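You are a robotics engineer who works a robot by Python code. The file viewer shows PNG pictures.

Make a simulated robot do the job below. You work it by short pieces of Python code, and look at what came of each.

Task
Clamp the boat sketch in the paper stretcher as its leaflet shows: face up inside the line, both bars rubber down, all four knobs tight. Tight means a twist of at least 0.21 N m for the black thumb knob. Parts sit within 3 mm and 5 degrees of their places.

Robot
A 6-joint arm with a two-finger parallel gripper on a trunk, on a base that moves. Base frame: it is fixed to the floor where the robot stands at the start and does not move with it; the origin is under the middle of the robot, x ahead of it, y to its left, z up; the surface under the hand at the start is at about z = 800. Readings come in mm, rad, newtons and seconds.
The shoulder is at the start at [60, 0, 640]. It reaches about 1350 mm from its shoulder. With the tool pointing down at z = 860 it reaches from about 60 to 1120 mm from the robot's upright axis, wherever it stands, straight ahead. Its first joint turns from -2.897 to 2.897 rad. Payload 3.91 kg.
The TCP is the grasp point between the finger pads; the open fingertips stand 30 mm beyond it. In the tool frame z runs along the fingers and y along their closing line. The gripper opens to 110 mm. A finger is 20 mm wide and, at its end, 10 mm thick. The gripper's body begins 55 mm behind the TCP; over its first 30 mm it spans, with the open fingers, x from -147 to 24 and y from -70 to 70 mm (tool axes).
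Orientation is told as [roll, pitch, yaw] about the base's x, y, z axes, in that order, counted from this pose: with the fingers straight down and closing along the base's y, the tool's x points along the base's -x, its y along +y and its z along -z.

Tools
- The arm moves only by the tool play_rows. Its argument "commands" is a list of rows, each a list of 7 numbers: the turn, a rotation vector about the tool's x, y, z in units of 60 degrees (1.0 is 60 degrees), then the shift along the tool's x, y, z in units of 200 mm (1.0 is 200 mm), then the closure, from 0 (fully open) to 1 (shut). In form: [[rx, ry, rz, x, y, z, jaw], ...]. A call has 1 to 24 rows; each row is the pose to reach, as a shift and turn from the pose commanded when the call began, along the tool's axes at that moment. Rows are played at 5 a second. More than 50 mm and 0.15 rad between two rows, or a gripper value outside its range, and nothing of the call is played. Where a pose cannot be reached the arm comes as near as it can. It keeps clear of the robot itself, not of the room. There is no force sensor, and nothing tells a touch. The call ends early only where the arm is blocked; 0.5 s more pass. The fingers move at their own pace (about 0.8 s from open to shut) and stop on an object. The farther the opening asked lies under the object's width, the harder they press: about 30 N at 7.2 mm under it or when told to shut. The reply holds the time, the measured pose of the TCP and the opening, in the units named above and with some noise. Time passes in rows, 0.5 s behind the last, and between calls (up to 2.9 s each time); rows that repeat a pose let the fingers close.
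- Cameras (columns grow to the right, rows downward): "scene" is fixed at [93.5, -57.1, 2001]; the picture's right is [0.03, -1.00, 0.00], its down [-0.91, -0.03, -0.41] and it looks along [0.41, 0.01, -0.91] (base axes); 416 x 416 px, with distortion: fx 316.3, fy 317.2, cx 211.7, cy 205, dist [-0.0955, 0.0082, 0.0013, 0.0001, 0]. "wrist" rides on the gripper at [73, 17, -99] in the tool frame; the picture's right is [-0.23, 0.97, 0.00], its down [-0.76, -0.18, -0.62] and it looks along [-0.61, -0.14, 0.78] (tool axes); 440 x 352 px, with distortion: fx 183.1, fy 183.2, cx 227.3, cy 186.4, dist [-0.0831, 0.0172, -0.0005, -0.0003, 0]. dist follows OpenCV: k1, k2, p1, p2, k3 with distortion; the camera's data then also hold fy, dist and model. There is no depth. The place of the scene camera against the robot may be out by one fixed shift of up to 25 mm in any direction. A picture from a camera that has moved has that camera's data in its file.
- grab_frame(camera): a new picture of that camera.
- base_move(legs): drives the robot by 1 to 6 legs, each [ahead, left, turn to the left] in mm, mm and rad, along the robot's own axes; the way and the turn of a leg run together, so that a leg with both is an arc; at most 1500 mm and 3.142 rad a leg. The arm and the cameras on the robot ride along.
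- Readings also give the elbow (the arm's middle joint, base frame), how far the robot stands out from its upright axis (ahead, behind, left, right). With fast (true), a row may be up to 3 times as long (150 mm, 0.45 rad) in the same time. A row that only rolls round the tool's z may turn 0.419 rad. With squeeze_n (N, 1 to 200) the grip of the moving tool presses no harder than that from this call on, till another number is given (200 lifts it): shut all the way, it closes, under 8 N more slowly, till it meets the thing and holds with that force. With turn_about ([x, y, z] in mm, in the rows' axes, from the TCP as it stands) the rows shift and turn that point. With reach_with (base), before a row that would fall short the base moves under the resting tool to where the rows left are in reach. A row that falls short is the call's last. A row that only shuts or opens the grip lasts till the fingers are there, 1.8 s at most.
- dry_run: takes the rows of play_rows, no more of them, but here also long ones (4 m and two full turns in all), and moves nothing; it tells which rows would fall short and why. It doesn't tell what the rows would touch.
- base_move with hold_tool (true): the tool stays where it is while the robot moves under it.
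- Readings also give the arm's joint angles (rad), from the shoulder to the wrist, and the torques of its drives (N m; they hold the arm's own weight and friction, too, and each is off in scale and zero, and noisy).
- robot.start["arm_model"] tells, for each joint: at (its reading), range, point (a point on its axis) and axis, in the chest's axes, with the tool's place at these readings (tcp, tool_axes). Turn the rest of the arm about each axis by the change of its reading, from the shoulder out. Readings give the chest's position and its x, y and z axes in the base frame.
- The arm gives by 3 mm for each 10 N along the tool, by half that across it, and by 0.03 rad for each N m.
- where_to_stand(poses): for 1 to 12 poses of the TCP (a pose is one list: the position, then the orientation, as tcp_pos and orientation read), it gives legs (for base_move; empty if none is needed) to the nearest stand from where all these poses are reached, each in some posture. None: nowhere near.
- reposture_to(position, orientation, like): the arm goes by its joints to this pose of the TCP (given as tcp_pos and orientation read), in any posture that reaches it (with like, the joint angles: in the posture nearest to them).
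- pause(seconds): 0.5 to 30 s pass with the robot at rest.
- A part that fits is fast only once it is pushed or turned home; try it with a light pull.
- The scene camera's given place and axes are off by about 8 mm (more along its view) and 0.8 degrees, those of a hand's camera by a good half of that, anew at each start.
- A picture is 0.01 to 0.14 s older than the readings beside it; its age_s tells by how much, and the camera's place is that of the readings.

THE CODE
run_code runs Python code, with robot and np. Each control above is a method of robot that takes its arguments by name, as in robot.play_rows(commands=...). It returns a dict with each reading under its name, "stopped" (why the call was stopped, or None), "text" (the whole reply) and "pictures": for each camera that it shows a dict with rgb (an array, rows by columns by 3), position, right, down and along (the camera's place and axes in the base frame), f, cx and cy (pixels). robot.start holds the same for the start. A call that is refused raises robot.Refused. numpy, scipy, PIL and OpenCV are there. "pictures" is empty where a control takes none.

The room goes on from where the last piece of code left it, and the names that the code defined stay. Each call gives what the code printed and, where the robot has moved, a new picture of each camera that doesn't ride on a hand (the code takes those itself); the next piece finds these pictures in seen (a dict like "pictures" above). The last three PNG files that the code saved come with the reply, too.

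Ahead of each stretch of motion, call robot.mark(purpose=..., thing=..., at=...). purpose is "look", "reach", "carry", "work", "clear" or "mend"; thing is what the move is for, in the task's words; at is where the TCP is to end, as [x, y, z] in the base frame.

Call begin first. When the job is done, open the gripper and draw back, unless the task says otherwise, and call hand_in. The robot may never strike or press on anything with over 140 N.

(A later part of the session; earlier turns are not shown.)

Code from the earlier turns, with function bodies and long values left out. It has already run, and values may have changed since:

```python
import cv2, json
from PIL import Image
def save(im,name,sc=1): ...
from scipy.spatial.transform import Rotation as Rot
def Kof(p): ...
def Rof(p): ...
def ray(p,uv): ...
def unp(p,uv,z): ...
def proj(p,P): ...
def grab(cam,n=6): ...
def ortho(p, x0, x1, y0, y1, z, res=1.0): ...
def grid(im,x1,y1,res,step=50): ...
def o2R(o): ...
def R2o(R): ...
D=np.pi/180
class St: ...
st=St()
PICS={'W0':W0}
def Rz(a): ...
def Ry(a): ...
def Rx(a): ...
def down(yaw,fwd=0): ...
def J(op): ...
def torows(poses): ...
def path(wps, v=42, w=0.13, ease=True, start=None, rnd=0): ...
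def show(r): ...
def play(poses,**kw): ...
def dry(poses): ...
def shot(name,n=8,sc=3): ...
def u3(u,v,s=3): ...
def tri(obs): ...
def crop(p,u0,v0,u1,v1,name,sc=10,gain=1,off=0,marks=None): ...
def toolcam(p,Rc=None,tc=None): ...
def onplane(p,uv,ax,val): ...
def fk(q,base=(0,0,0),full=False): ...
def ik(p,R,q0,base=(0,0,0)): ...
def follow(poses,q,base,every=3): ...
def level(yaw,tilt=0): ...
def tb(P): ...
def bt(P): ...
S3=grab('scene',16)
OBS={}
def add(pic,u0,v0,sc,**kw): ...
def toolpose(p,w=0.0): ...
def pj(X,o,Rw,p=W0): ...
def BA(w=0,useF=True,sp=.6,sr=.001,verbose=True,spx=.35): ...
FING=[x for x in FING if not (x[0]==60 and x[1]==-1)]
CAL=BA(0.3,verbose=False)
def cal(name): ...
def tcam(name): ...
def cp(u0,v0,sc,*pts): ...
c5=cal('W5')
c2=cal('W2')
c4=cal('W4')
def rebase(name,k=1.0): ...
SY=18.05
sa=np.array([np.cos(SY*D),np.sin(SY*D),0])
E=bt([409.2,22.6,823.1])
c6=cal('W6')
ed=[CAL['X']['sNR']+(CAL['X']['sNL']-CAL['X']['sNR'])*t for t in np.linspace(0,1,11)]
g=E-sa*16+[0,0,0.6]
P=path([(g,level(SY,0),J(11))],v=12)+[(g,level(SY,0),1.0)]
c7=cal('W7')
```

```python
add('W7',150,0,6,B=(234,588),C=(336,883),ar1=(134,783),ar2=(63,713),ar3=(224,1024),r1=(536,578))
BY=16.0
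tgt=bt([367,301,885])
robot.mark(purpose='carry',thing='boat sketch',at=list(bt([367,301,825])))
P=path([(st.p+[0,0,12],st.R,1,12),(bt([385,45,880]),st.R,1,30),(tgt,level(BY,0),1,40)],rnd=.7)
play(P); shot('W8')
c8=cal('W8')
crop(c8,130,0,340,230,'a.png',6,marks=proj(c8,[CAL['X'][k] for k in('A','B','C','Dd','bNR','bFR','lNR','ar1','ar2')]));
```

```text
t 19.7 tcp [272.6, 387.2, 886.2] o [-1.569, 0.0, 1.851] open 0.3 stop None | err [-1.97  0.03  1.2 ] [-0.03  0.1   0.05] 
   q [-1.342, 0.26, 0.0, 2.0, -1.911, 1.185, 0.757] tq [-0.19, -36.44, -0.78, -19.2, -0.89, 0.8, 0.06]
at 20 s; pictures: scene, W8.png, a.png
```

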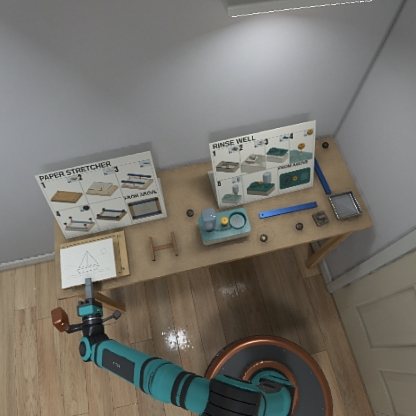

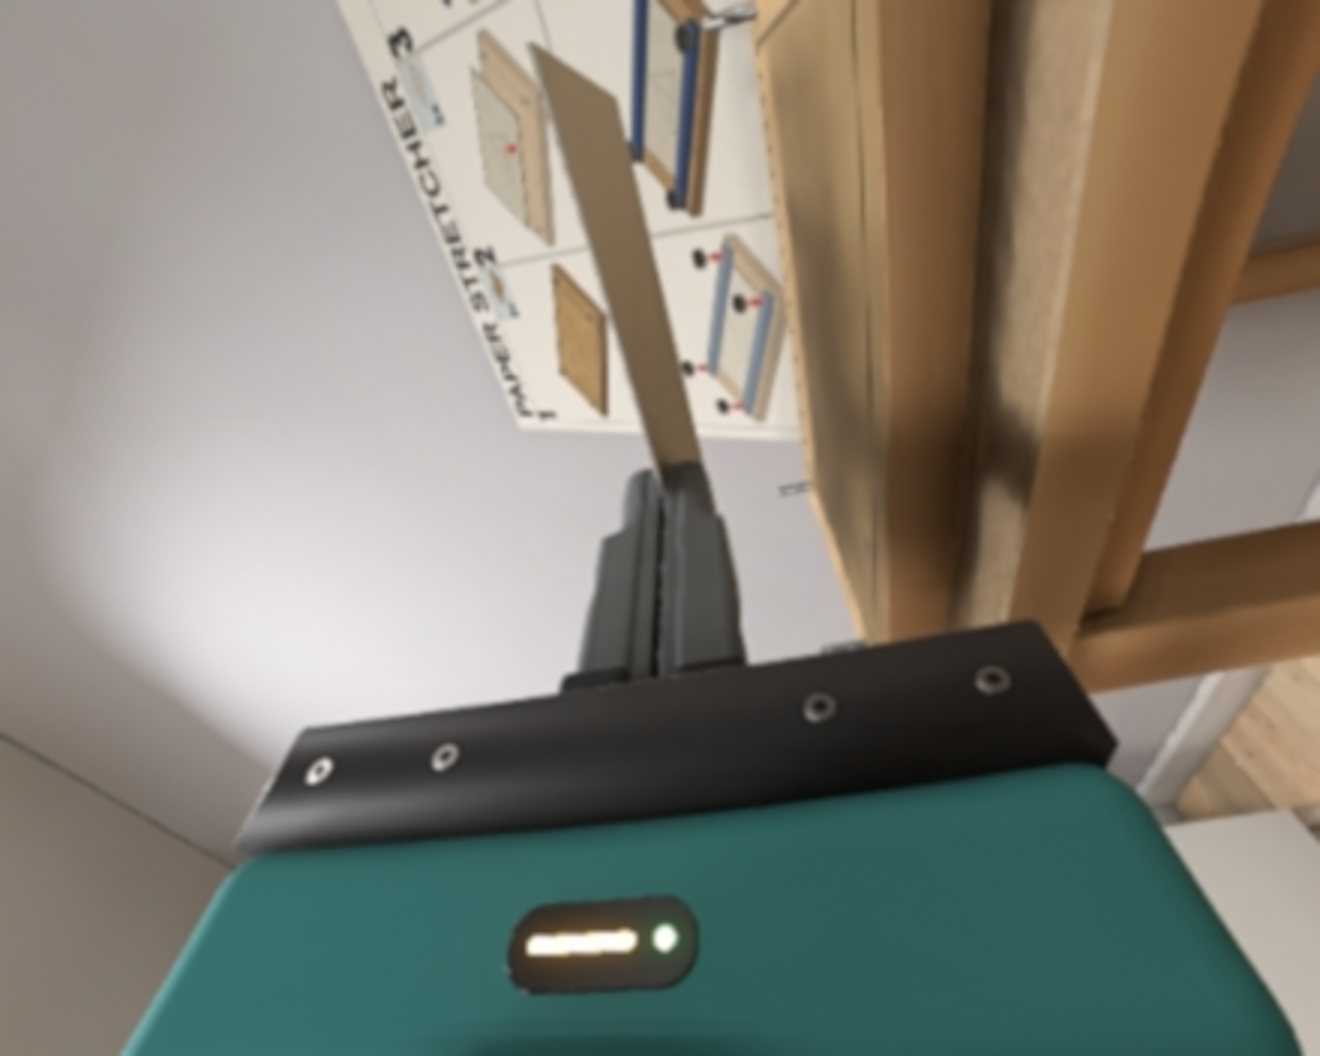

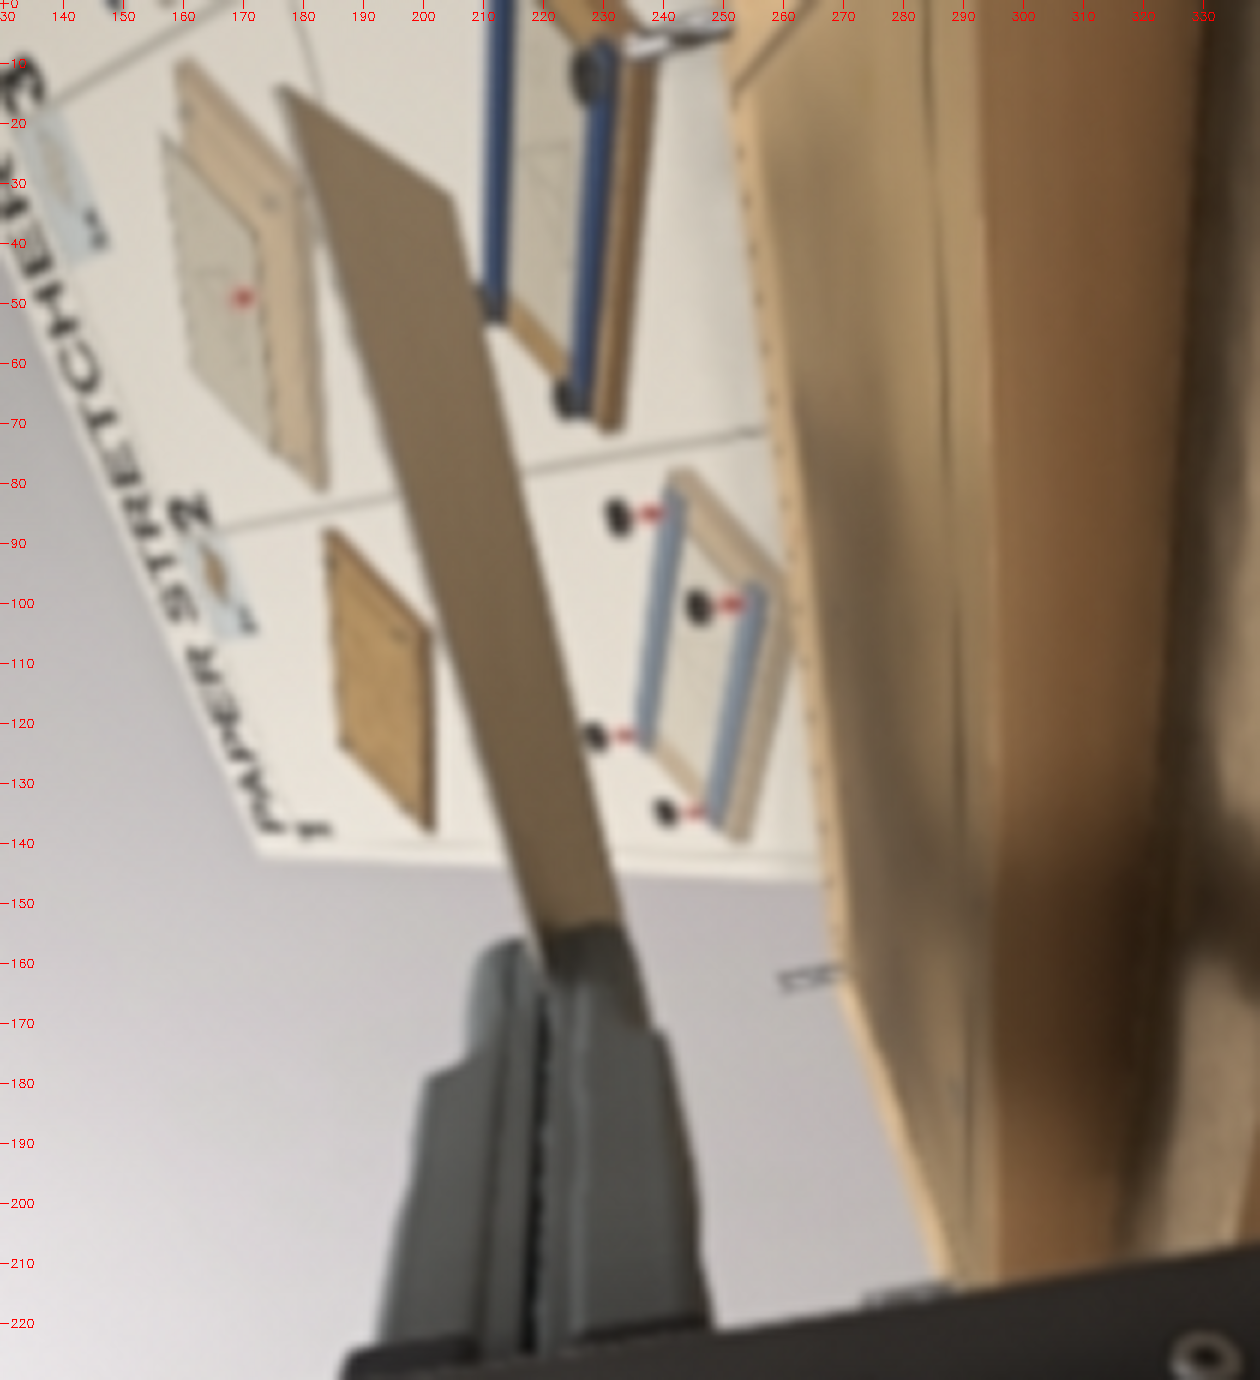

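```python
add('W8',130,0,6,ar3=(242,297),flr=(587,77),fll=(565,399),k4ur=(618,517),k4lr=(698,607),k4ul=(595,737),k4ll=(665,812),tFR=(630,47),tFL=(780,982),tNL=(865,1302),lFR=(735,93),ltl=(258,853))
add('W3',250,150,8,k4lr=(1153,518),tNR=(1082,318),uNR=(1052,266),ltl=(1535,1122))
add('W2',230,60,7,tNR=(247,622),uNR=(228,541),tFR=(272,938),tFL=(1121,786),lFR=(297,891),uFR=(263,885),uFL=(1084,733),uNL=(1422,303),lNL=(1399,265),lFL=(1028,758))
OBS.pop('ltl')
CAL=BA(0.3)
for k in('sNR','sNL','sFL','r1','r2','bNR','lNR','bFR','lFR','tFR','tFL','tNR','uNR'): print(k,tb(CAL['X'][k]))
c8=cal('W8'); c2=cal('W2'); print('tool',tb(c8['T']),tb(st.p))
for z in (821,822,823,824):
    print(z,'edge8',tb(unp(c8,cp(130,0,6,(975,30),(989,500),(997,1000),(998,1260)),z))[:,:2].ravel(),'\n   edge2',tb(unp(c2,[(246.9,126.8),(340,106.6),(430,87.6)],z))[:,:2].ravel())
    print('   line8',tb(unp(c8,cp(130,0,6,(926,80),(945,460),(968,1130)),z))[:,:2].ravel(),'\n   line2',tb(unp(c2,[OBS[k]['W2'] for k in('lNR','lNL','lFL','lFR')],z))[:,:2].ravel(),'\n   studs',tb(unp(c2,[OBS[k]['W2'] for k in('uNR','uNL','uFL','uFR')],z))[:,:2].ravel())
T8=tcam('W8'); print('sheet in hand',onplane(T8,cp(130,0,6,(275,84),(452,198)),1,0))
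```

```text
w 0.3 cost 26.1 mount [ 8.13  4.26 -7.5  -3.35 -4.3  -3.42] sd [0.62 0.31 0.93 1.49 2.05 1.52] finger [-2.9  -0.51  0.98]
W0 [-0.11 -0.05 -0.07 -0.07  0.08  0.05] rms 0.03 []
W1 [-0.04  0.1  -0.07 -0.11  0.35 -0.19] rms 0.11 []
W2 [ 0.48  0.52  0.33  0.33 -0.33 -0.12] rms 0.12 []
W3 [-0.1  -0.07  0.04  0.11 -0.13  0.01] rms 0.23 [('uNR', array([ 0.13, -0.77]))]
W4 [ 0.47 -0.02 -0.16 -0.82  0.25  0.56] rms 0.22 []
W5 [-0.22 -0.07  0.02  0.64 -0.38 -0.14] rms 0.17 []
W6 [ 0.02 -0.42 -0.09 -0.28  0.01  0.16] rms 0.13 []
W7 [-0.17  0.19  0.4   0.2  -0.17 -0.07] rms 0.13 []
W8 [-0.15 -0.14 -0.33 -0.    0.29 -0.01] rms 0.09 []
[[ 0.12 -0.19 -0.31  0.45 -0.07 -0.07  0.02 -0.17  0.13]
 [ 0.17 -0.24 -0.19  0.06 -0.06 -0.09  0.37 -0.04 -0.07]]
sNR [414.36 -77.87 823.44]
sNL [404.58 123.52 822.98]
sFL [553.91 130.72 823.67]
r1 [437.45 -23.89 800.55]
r2 [436.32 -14.81 800.86]
bNR [398.49 167.9  824.03]
lNR [411.65 196.47 825.76]
bFR [576.78 170.05 825.81]
lFR [564.48 198.   824.66]
tFR [550.6  187.31 845.65]
tFL [553.96 415.09 844.28]
tNR [421.22 185.72 845.92]
uNR [418.29 185.49 827.88]
tool [365.68 301.61 885.92] [367. 301. 885.]
821 edge8 [407.99 208.85 407.55 253.55 405.7  327.09 402.83 385.92] 
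   edge2 [401.17 167.89 399.96 287.4  398.45 397.34]
   line8 [427.36 210.86 426.98 251.81 423.71 370.46] 
   line2 [416.07 197.4  413.92 407.17 571.4  410.11 571.02 198.71] 
   studs [424.82 186.49 424.64 418.67 563.16 422.11 563.92 188.85]
822 edge8 [404.64 209.08 404.21 252.76 402.4  324.64 399.6  382.13] 
   edge2 [400.28 167.86 399.08 286.74 397.58 396.1 ]
   line8 [423.57 211.05 423.2  251.07 420.   367.03] 
   line2 [415.1  197.22 412.97 405.87 569.62 408.8  569.24 198.52] 
   studs [423.81 186.36 423.63 417.31 561.42 420.74 562.17 188.72]
823 edge8 [401.29 209.31 400.87 251.98 399.11 322.19 396.37 378.35] 
   edge2 [399.4  167.83 398.2  286.08 396.71 394.85]
   line8 [419.78 211.23 419.42 250.32 416.3  363.6 ] 
   line2 [414.14 197.03 412.02 404.57 567.83 407.48 567.46 198.33] 
   studs [422.8  186.23 422.63 415.96 559.67 419.36 560.43 188.58]
824 edge8 [397.94 209.54 397.53 251.2  395.81 319.74 393.14 374.57] 
   edge2 [398.52 167.81 397.32 285.42 395.84 393.61]
   line8 [415.99 211.42 415.64 249.58 412.59 360.17] 
   line2 [413.18 196.85 411.07 403.28 566.05 406.17 565.67 198.13] 
   studs [421.79 186.11 421.62 414.6  557.93 417.98 558.68 188.44]
sheet in hand [[100.05   0.    11.28]
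 [ 99.47   0.   158.97]]
at 20 s; pictures: none, as the robot has not moved
```

```python
BY=15.95
robot.mark(purpose='carry',thing='boat sketch',at=list(bt([365,299,825])))
tg=bt([365.8,298.9,824.6])
P=path([(tg+[0,0,12],level(BY,0),1,25),(tg,level(BY,0),1,7)])
play(P); shot('W9',sc=0); c9=cal('W9'); print(tb(c9['T']))
crop(c9,130,0,340,230,'a.png',6,marks=proj(c9,[CAL['X'][k] for k in('tFR','tFL','k4ur','k4ul','ar3')]));
```

```text
t 21.1 tcp [273.0, 385.8, 824.7] o [-1.569, 0.0, 1.854] open 0.3 stop None | err [-0.96  0.97  0.1 ] [-0.03  0.1   0.28] 
   q [-1.342, 0.321, 0.0, 2.047, -1.953, 1.223, 0.869] tq [0.66, -37.13, -1.09, -15.94, -0.56, 0.63, -0.11]
[365.21 300.2  825.23]
at 21 s; pictures: scene, a.png
```

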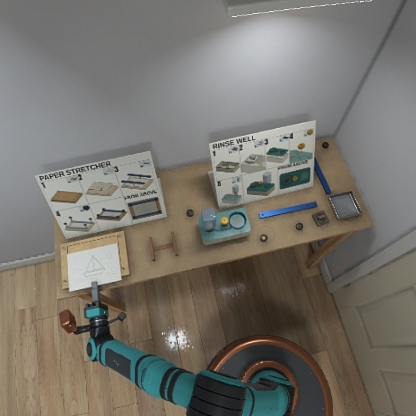

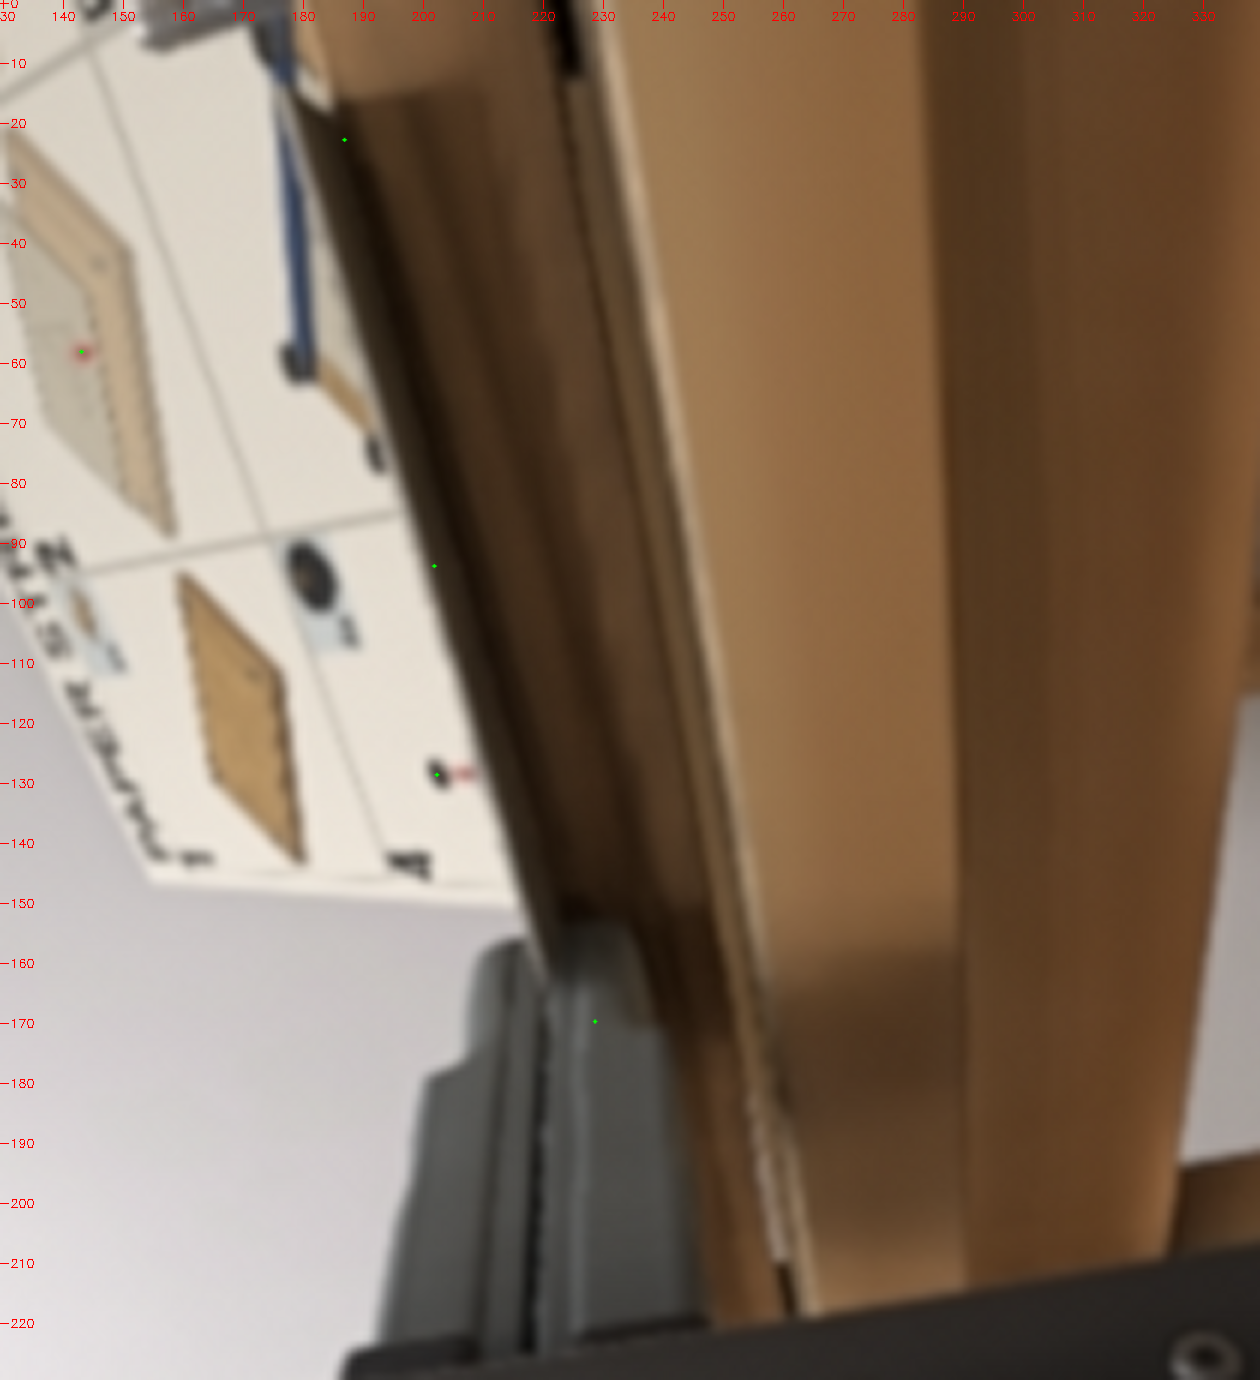

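```python
add('W9',130,0,6,ar3=(82,352),k4ul=(438,773),k4in=(312,578))
ba=np.array([np.cos(BY*D),np.sin(BY*D),0]); bl=np.array([-ba[1],ba[0],0]); UP=np.array([0,0,1.])
robot.mark(purpose='clear',thing='boat sketch',at=list(tg-ba*30))
play([(tg,level(BY,0),J(11))]+path([(tg-ba*30,level(BY,0),J(11))],v=15,start=(tg,level(BY,0),J(11))))
t2=bt([451,300,885])
robot.mark(purpose='reach',thing='boat sketch',at=list(bt([451,300,852])))
P=path([(bt([345,299,868]),level(BY,25),J(22)),(t2,level(BY,90),J(44))],rnd=1.5,w=.14)
print(np.abs(level(BY,90)-down(BY+90)).max())
play(P); shot('W10');
```

```text
t 23.1 tcp [243.3, 376.1, 824.1] o [-1.568, 0.0, 1.854] open 10.9 stop None | err [-1.82 -0.49 -0.5 ] [-0.04  0.15  0.28] 
   q [-1.382, 0.304, 0.0, 2.077, -1.925, 1.255, 0.869] tq [0.46, -38.6, -1.5, -17.71, -0.67, 0.89, -0.12]
2.220446049250313e-16
t 26.4 tcp [355.6, 409.6, 885.8] o [-0.002, -0.003, 1.855] open 44.0 stop None | err [-0.25  1.23  0.8 ] [ 0.2  -0.06  0.33] 
   q [-1.031, 0.414, 0.0, 1.37, 0.002, 1.351, -0.822] tq [-0.07, -48.13, -1.32, -20.72, 0.22, -0.31, -0.28]
at 26 s; pictures: scene, W10.png
```

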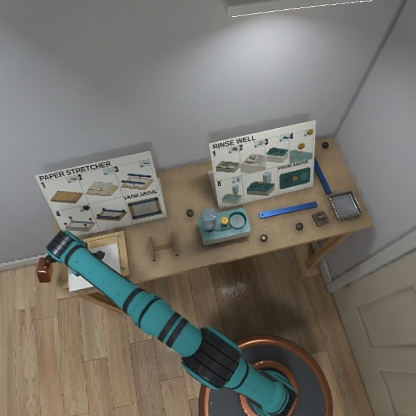

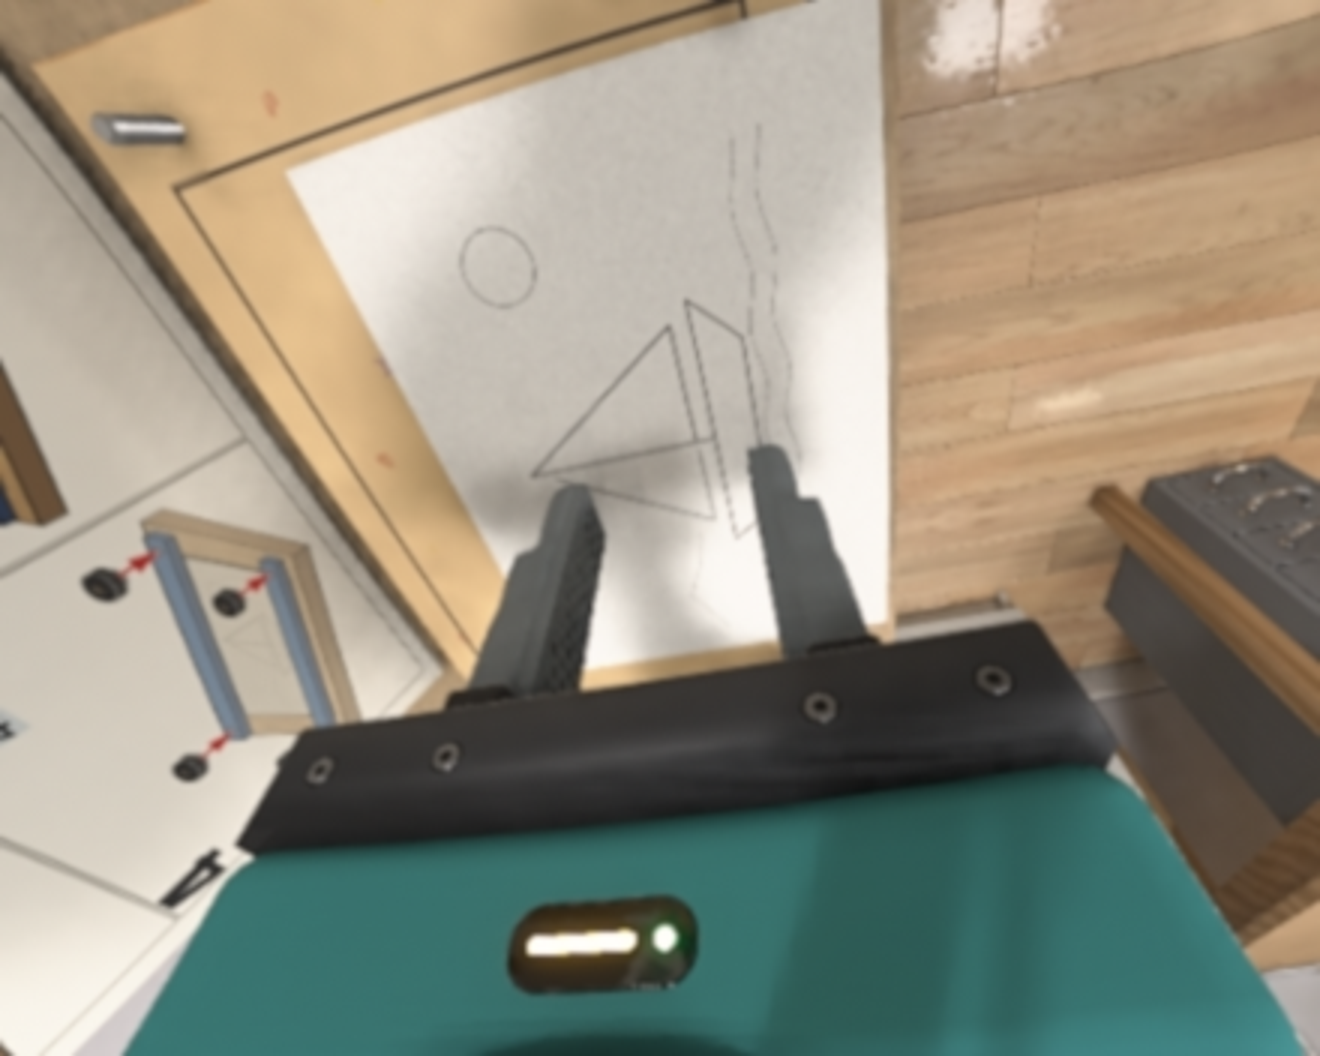

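```python
add('W10',0,0,3,lFR=(177,189),lNR=(741,1),k4ur=(104,584),k4lr=(229,603),k4ul=(190,768),bFR=(32,65),tFR=(104,128))
CAL=BA(0.3)
def orthoT(p,a0,a1,l0,l1,z,res=.25,step=10,name=None,gain=1,off=0,marks=None):
    A,Lq=np.meshgrid(np.arange(a1,a0,-res),np.arange(l1,l0,-res),indexing='ij')
    uv=pj(bt(np.c_[A.ravel(),Lq.ravel(),np.full(A.size,z)]),p['position'],Rof(p),p).astype(np.float32)
    im=cv2.remap(p['rgb'],uv[:,0].reshape(A.shape),uv[:,1].reshape(A.shape),cv2.INTER_CUBIC)
    im=((im.astype(float)-off)*gain).clip(0,255).astype(np.uint8)
    im=grid(im,a1,l1,res,step)
    if marks is not None:
        for m in marks: cv2.circle(im,(int((l1-m[1])/res*16),int((a1-m[0])/res*16)),30,(0,255,0),-1,cv2.LINE_AA,4)
    if name: Image.fromarray(im).save(name)
    return im
from scipy.ndimage import map_coordinates, gaussian_filter1d
def prof(p,P0,P1,n,ch=None):
    P=np.linspace(P0,P1,n); uv=pj(bt(P),p['position'],Rof(p),p)
    im=(p['rgb']/255.)**2.2; g=im.mean(2) if ch is None else im@np.array(ch,float)
    return P,map_coordinates(g,[uv[:,1],uv[:,0]],order=3,mode='nearest')
def edge(p,P0,P1,kind,ch=None,n=201):
    P,v=prof(p,P0,P1,n,ch)
    s={'up':np.gradient(gaussian_filter1d(v,3)),'down':-np.gradient(gaussian_filter1d(v,3)),'dark':-gaussian_filter1d(v,3)}[kind]
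    return P[np.argmax(s[5:-5])+5]
c=cal('W10'); print(tb(c['T']))
orthoT(c,360,600,160,430,824.3,.25,20,'a.png')
Z=824.3
print('line right',np.array([edge(c,[a,192,Z],[a,201,Z],'dark') for a in (430,470,510,550)])[:,:2].ravel())
print('sheet right',np.array([edge(c,[a,198.5,Z+.4],[a,208,Z+.4],'up',[-1,0,2]) for a in (430,470,510)])[:,:2].ravel())
print('line far',np.array([edge(c,[560,l,Z],[571,l,Z],'dark') for l in (210,250,290,330,370)])[:,:2].ravel())
print('sheet far',np.array([edge(c,[515,l,Z+.4],[535,l,Z+.4],'down',[-1,0,2]) for l in (210,250,290,330,350)])[:,:2].ravel())
print('sheet near',np.array([edge(c,[372,l,Z+.4],[385,l,Z+.4],'up',[-1,0,2]) for l in (220,250,290,330,370)])[:,:2].ravel())
print('sheet left',np.array([edge(c,[a,392,Z+.4],[a,408,Z+.4],'down',[-1,0,2]) for a in (450,470,500)])[:,:2].ravel())
```

```text
w 0.3 cost 29.5 mount [ 7.83  4.23 -7.33 -3.78 -3.39 -3.15] sd [0.55 0.29 0.73 1.27 1.71 1.38] finger [-2.9  -0.55  0.92]
W0 [-0.13 -0.05 -0.09 -0.09  0.09  0.06] rms 0.03 []
W1 [ 0.05  0.1  -0.05 -0.11  0.32 -0.34] rms 0.12 []
W10 [-0.41  0.04  0.03 -0.03 -0.01  0.28] rms 0.05 []
W2 [ 0.51  0.56  0.51  0.36 -0.37 -0.17] rms 0.18 []
W3 [-0.04 -0.05  0.12  0.21 -0.24 -0.19] rms 0.24 [('uNR', array([ 0.13, -0.8 ]))]
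W4 [ 0.45 -0.   -0.18 -0.77  0.23  0.55] rms 0.21 []
W5 [-0.17 -0.07 -0.08  0.38 -0.29 -0.2 ] rms 0.18 []
W6 [ 0.04 -0.48 -0.19 -0.3   0.06  0.19] rms 0.13 []
W7 [-0.12  0.14  0.29  0.18 -0.13 -0.07] rms 0.13 []
W8 [-0.03 -0.06 -0.46 -0.    0.31 -0.07] rms 0.13 []
W9 [-0.03 -0.08  0.16  0.1  -0.1  -0.05] rms 0.08 []
[[ 0.11 -0.19 -0.4   0.35 -0.13 -0.12 -0.08 -0.18  0.12]
 [ 0.13 -0.31 -0.15  0.07 -0.07 -0.07  0.38 -0.04 -0.09]]
[450.42 300.55 884.79]
line right [430.   196.09 470.   196.63 510.   197.18 550.   197.67]
sheet right [430.   200.35 470.   201.02 510.   201.73]
line far [564.01 210.   563.52 250.   563.02 290.   562.59 330.   562.14 370.  ]
sheet far [531.6 210.  531.  250.  530.2 290.  529.6 330.  534.1 350. ]
sheet near [381.49 220.   381.04 250.   380.38 290.   379.8  330.   379.08 370.  ]
sheet left [450.   402.56 470.   403.2  500.   403.52]
at 26 s; pictures: a.png
```

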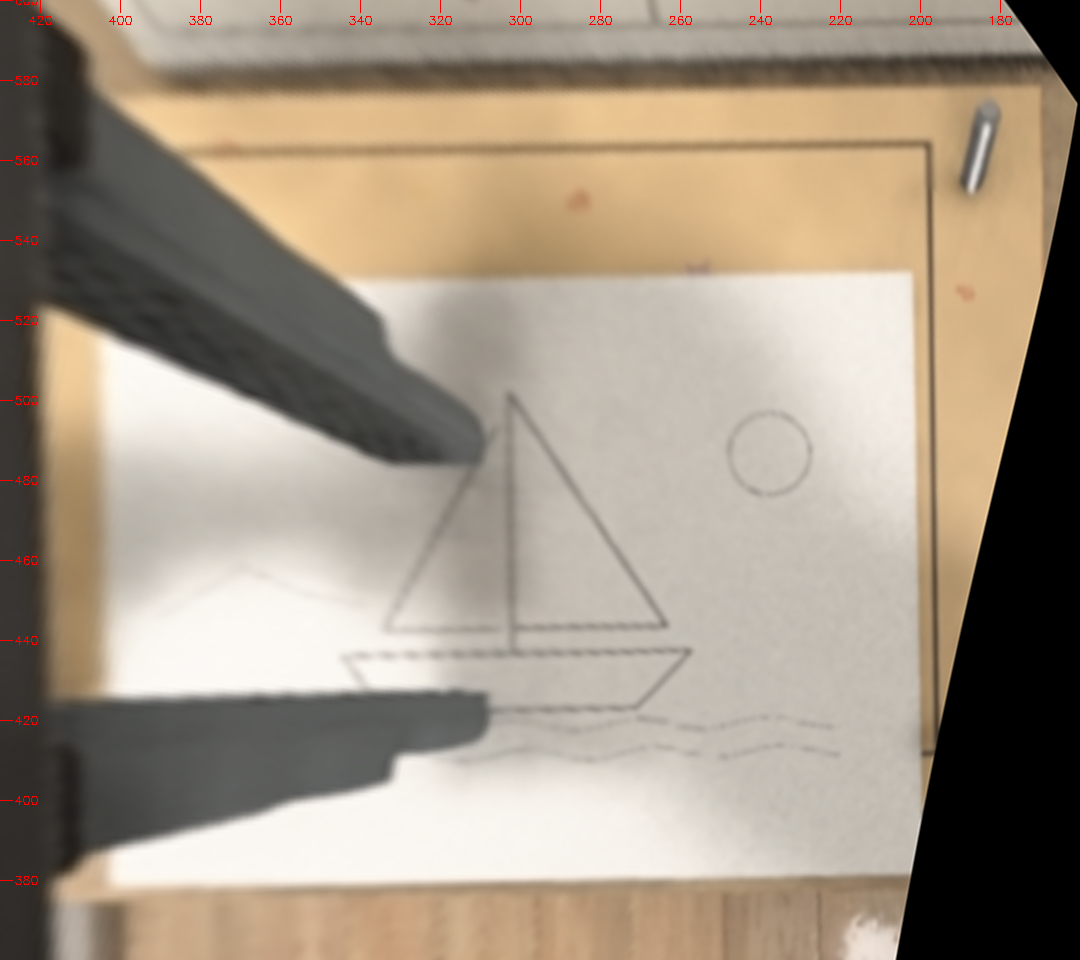

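```python
BY=16.0; ba=np.array([np.cos(BY*D),np.sin(BY*D),0]); bl=np.array([-ba[1],ba[0],0])
t3=bt([451,300,852.3])
play(path([(t3+UP*7,down(BY+90),J(44),20),(t3,down(BY+90),J(44),4)])); shot('W11',sc=0); c=cal('W11'); print(tb(c['T']),R2o(c['RT'])/D)
crop(c,150,110,300,230,'a.png',9)
def sheetgap(c):
    Z=824.3
    A=np.array([edge(c,[a,192,Z],[a,199.5,Z],'dark') for a in (430,470,510,550)]); print('line right',A[:,:2].ravel())
    A=np.array([edge(c,[559,l,Z],[571,l,Z],'dark') for l in (230,260,290,330)]); print('line far',A[:,:2].ravel())
orthoT(c,360,600,160,430,824.3,.25,20,'b.png');
```

```text
t 27.6 tcp [354.9, 408.5, 856.4] o [-0.002, -0.003, 1.855] open 44.0 stop None | err [-0.95  0.13  4.1 ] [ 0.2  -0.06  0.28] 
   q [-1.031, 0.422, 0.0, 1.41, 0.0, 1.3, -0.822] tq [-0.9, -42.87, -1.25, -17.8, 0.47, -0.32, -0.25]
[450.85 300.1  855.55] [ -0.08  -0.19 106.31]
at 28 s; pictures: scene, a.png, b.png
```

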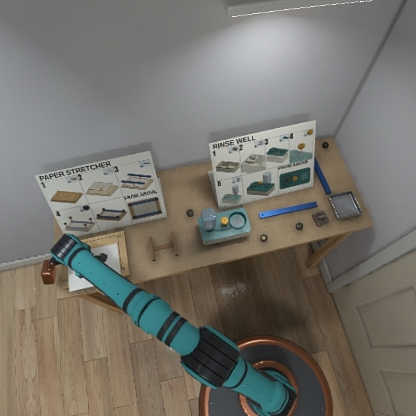

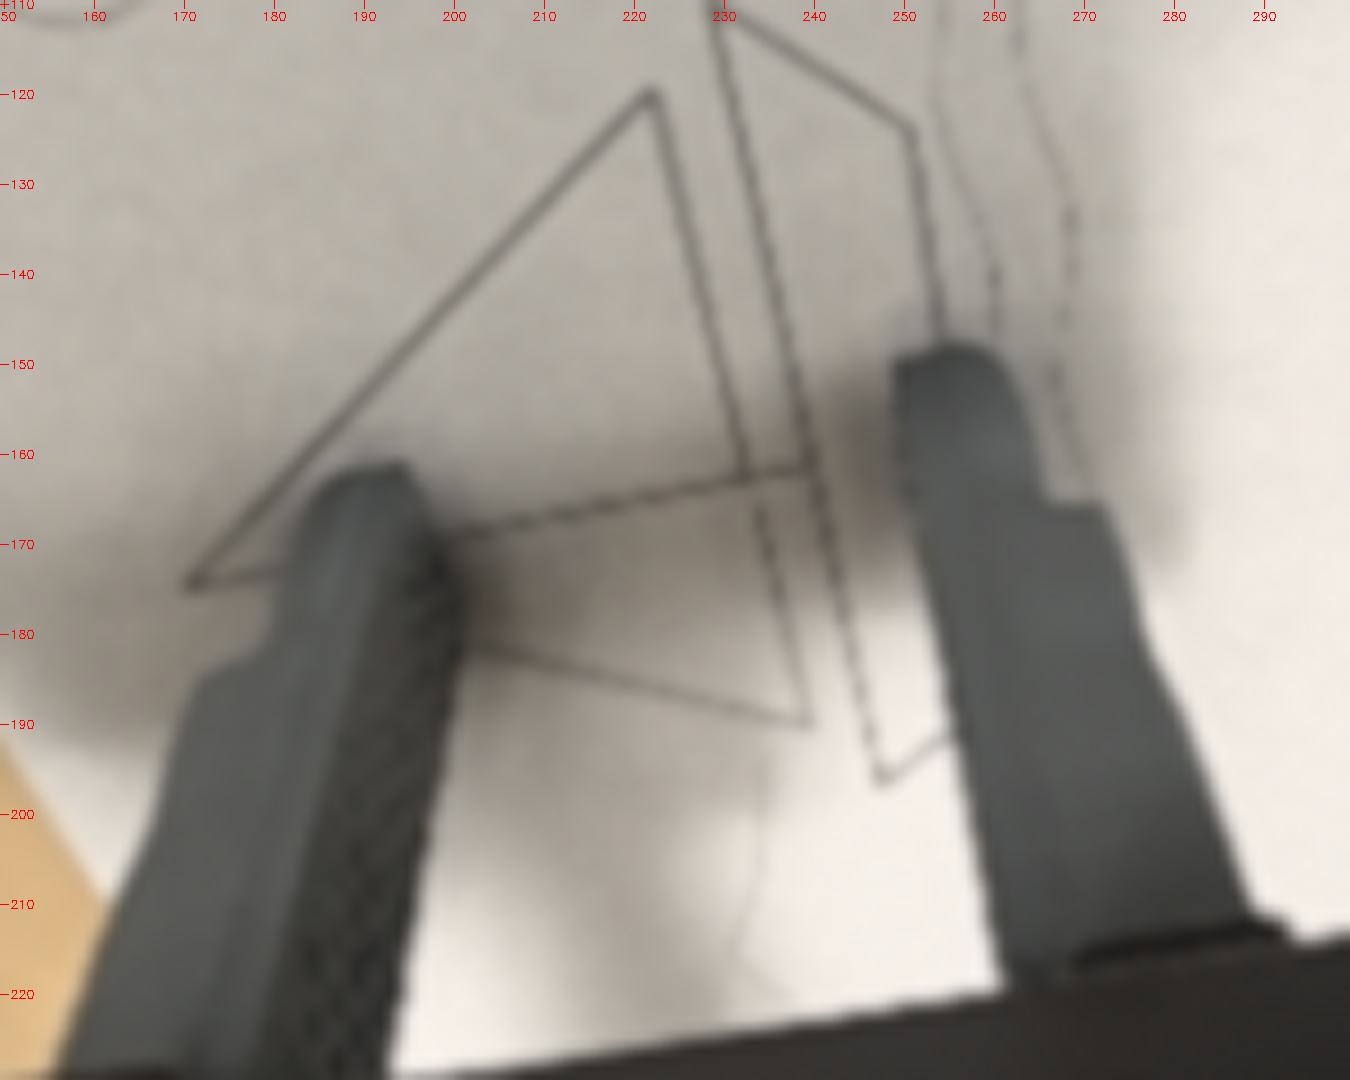

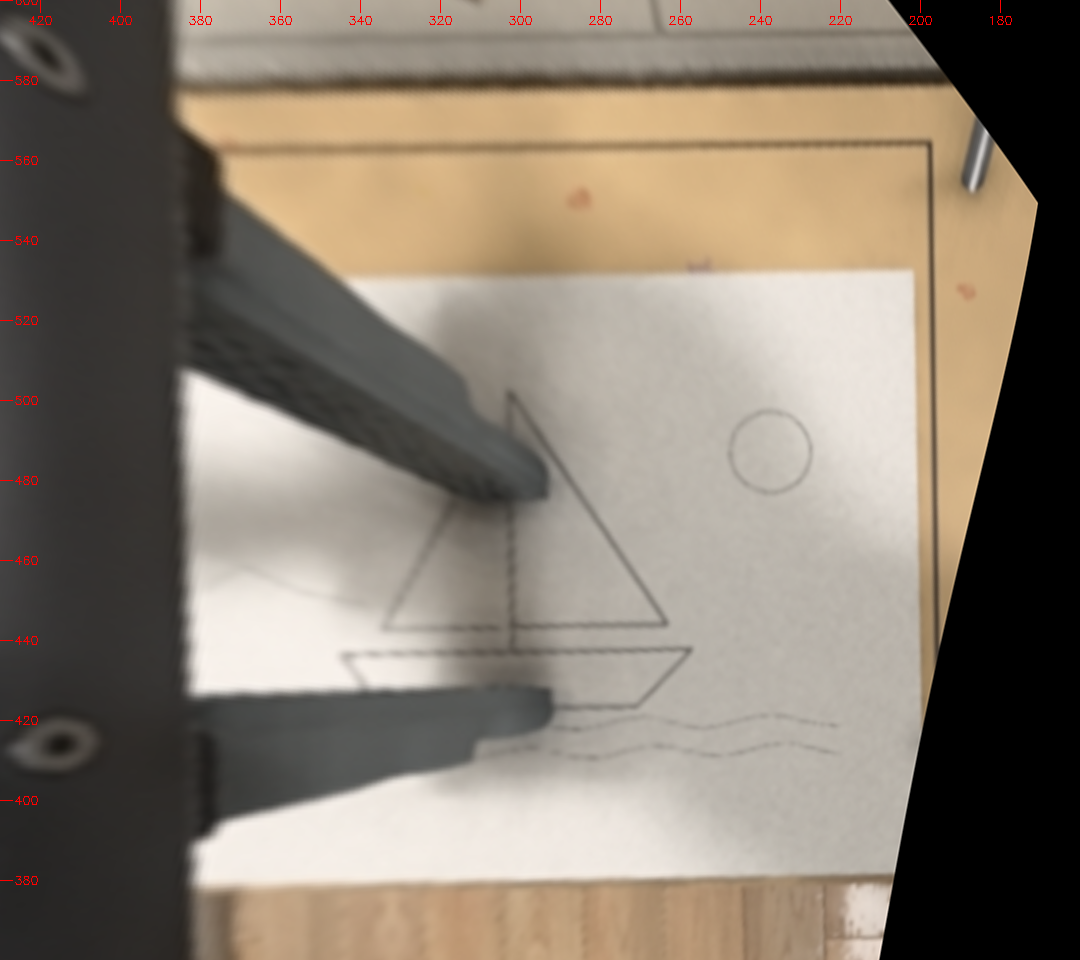

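```python
robot.mark(purpose='work',thing='boat sketch',at=list(bt([482.5,298,855])))
t4=t3+ba*31.6-bl*2.2+UP*1.0
play(path([(t3+UP*1.0+ba*2,down(BY+90),J(44),4),(t4,down(BY+90-.25),J(44),7)])); shot('W12',sc=0); c=cal('W12'); print(tb(c['T']),R2o(c['RT'])/D)
orthoT(c,390,600,160,430,824.3,.2,20,'b.png');
```

```text
t 29.3 tcp [385.7, 416.0, 857.0] o [0.002, -0.003, 1.843] open 43.5 stop None | err [-1.14  1.03  3.7 ] [ 0.13  0.16 -0.15] 
   q [-1.004, 0.463, 0.0, 1.347, 0.002, 1.326, -0.84] tq [2.82, -42.85, -1.4, -17.32, -0.32, -0.62, -0.26]
[481.09 298.69 855.8 ] [  0.16  -0.07 105.71]
at 29 s; pictures: scene, b.png
```

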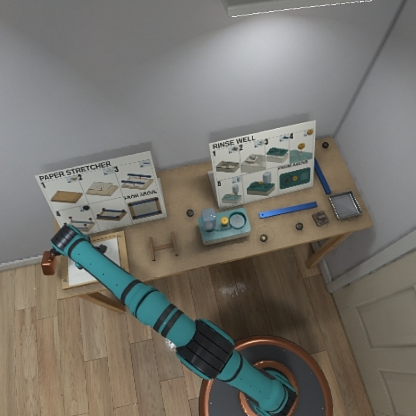

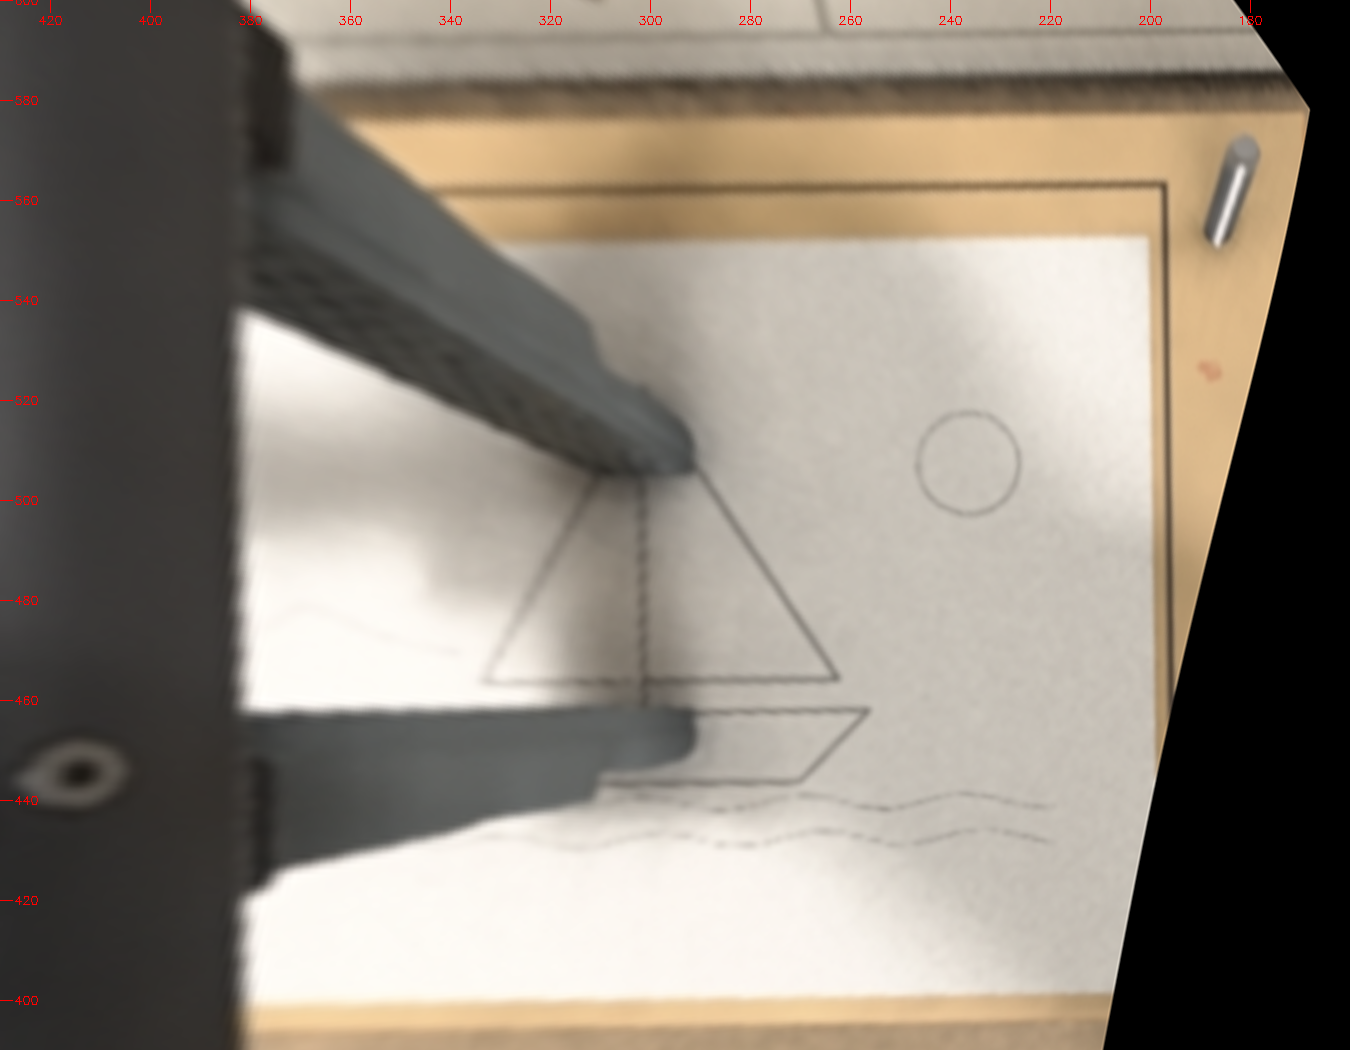

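```python
t5=t4+ba*9.3-bl*1.4
play(path([(t5,st.R,J(44),4)])); shot('W13',sc=0); c=cal('W13'); print(tb(c['T']),R2o(c['RT'])/D)
orthoT(c,390,600,160,430,824.3,.2,20,'b.png');
```

```text
t 30.5 tcp [393.7, 415.3, 855.8] o [0.002, -0.003, 1.845] open 43.5 stop None | err [-2.46 -0.89  2.5 ] [ 0.13  0.16 -0.04] 
   q [-0.995, 0.473, 0.0, 1.332, 0.002, 1.333, -0.85] tq [3.26, -43.04, -0.69, -17.33, -0.51, -0.64, -0.28]
[490.   297.1  856.25] [  0.13  -0.09 105.75]
at 31 s; pictures: scene, b.png
```

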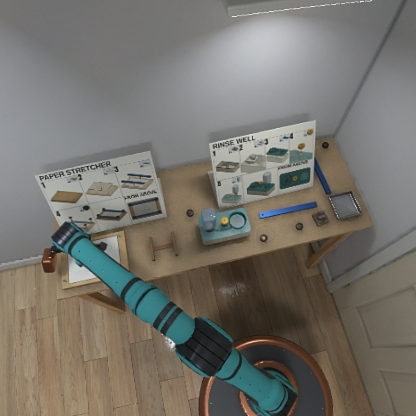

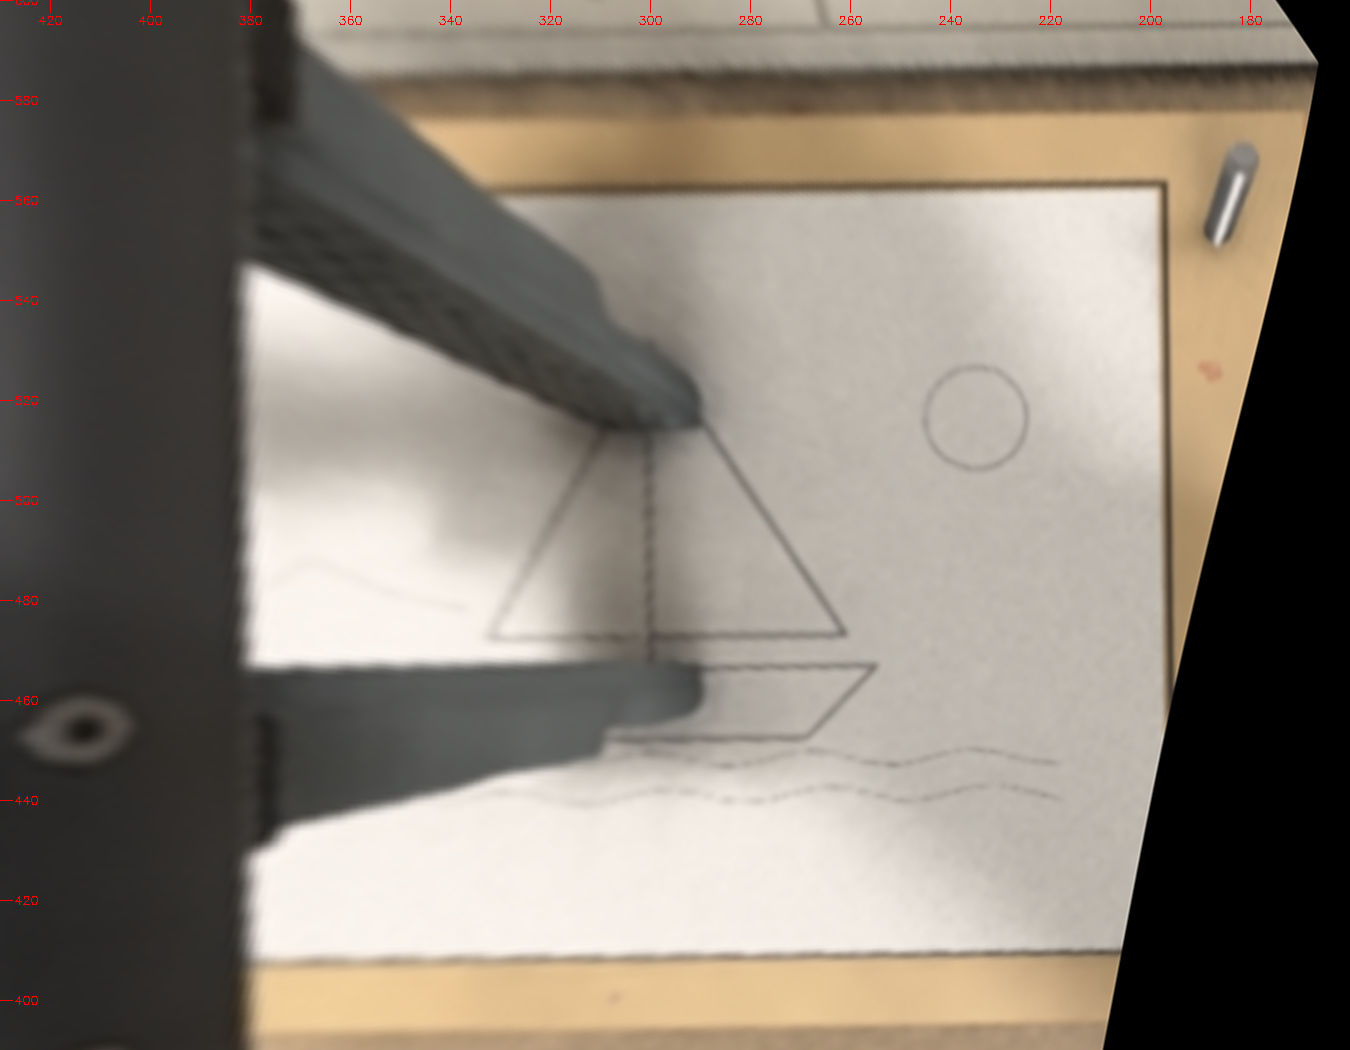

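```python
crop(S3,30,140,210,300,'a.png',8); crop(S3,200,110,380,270,'b.png',8);
```

```text
at 31 s; pictures: a.png, b.png
```

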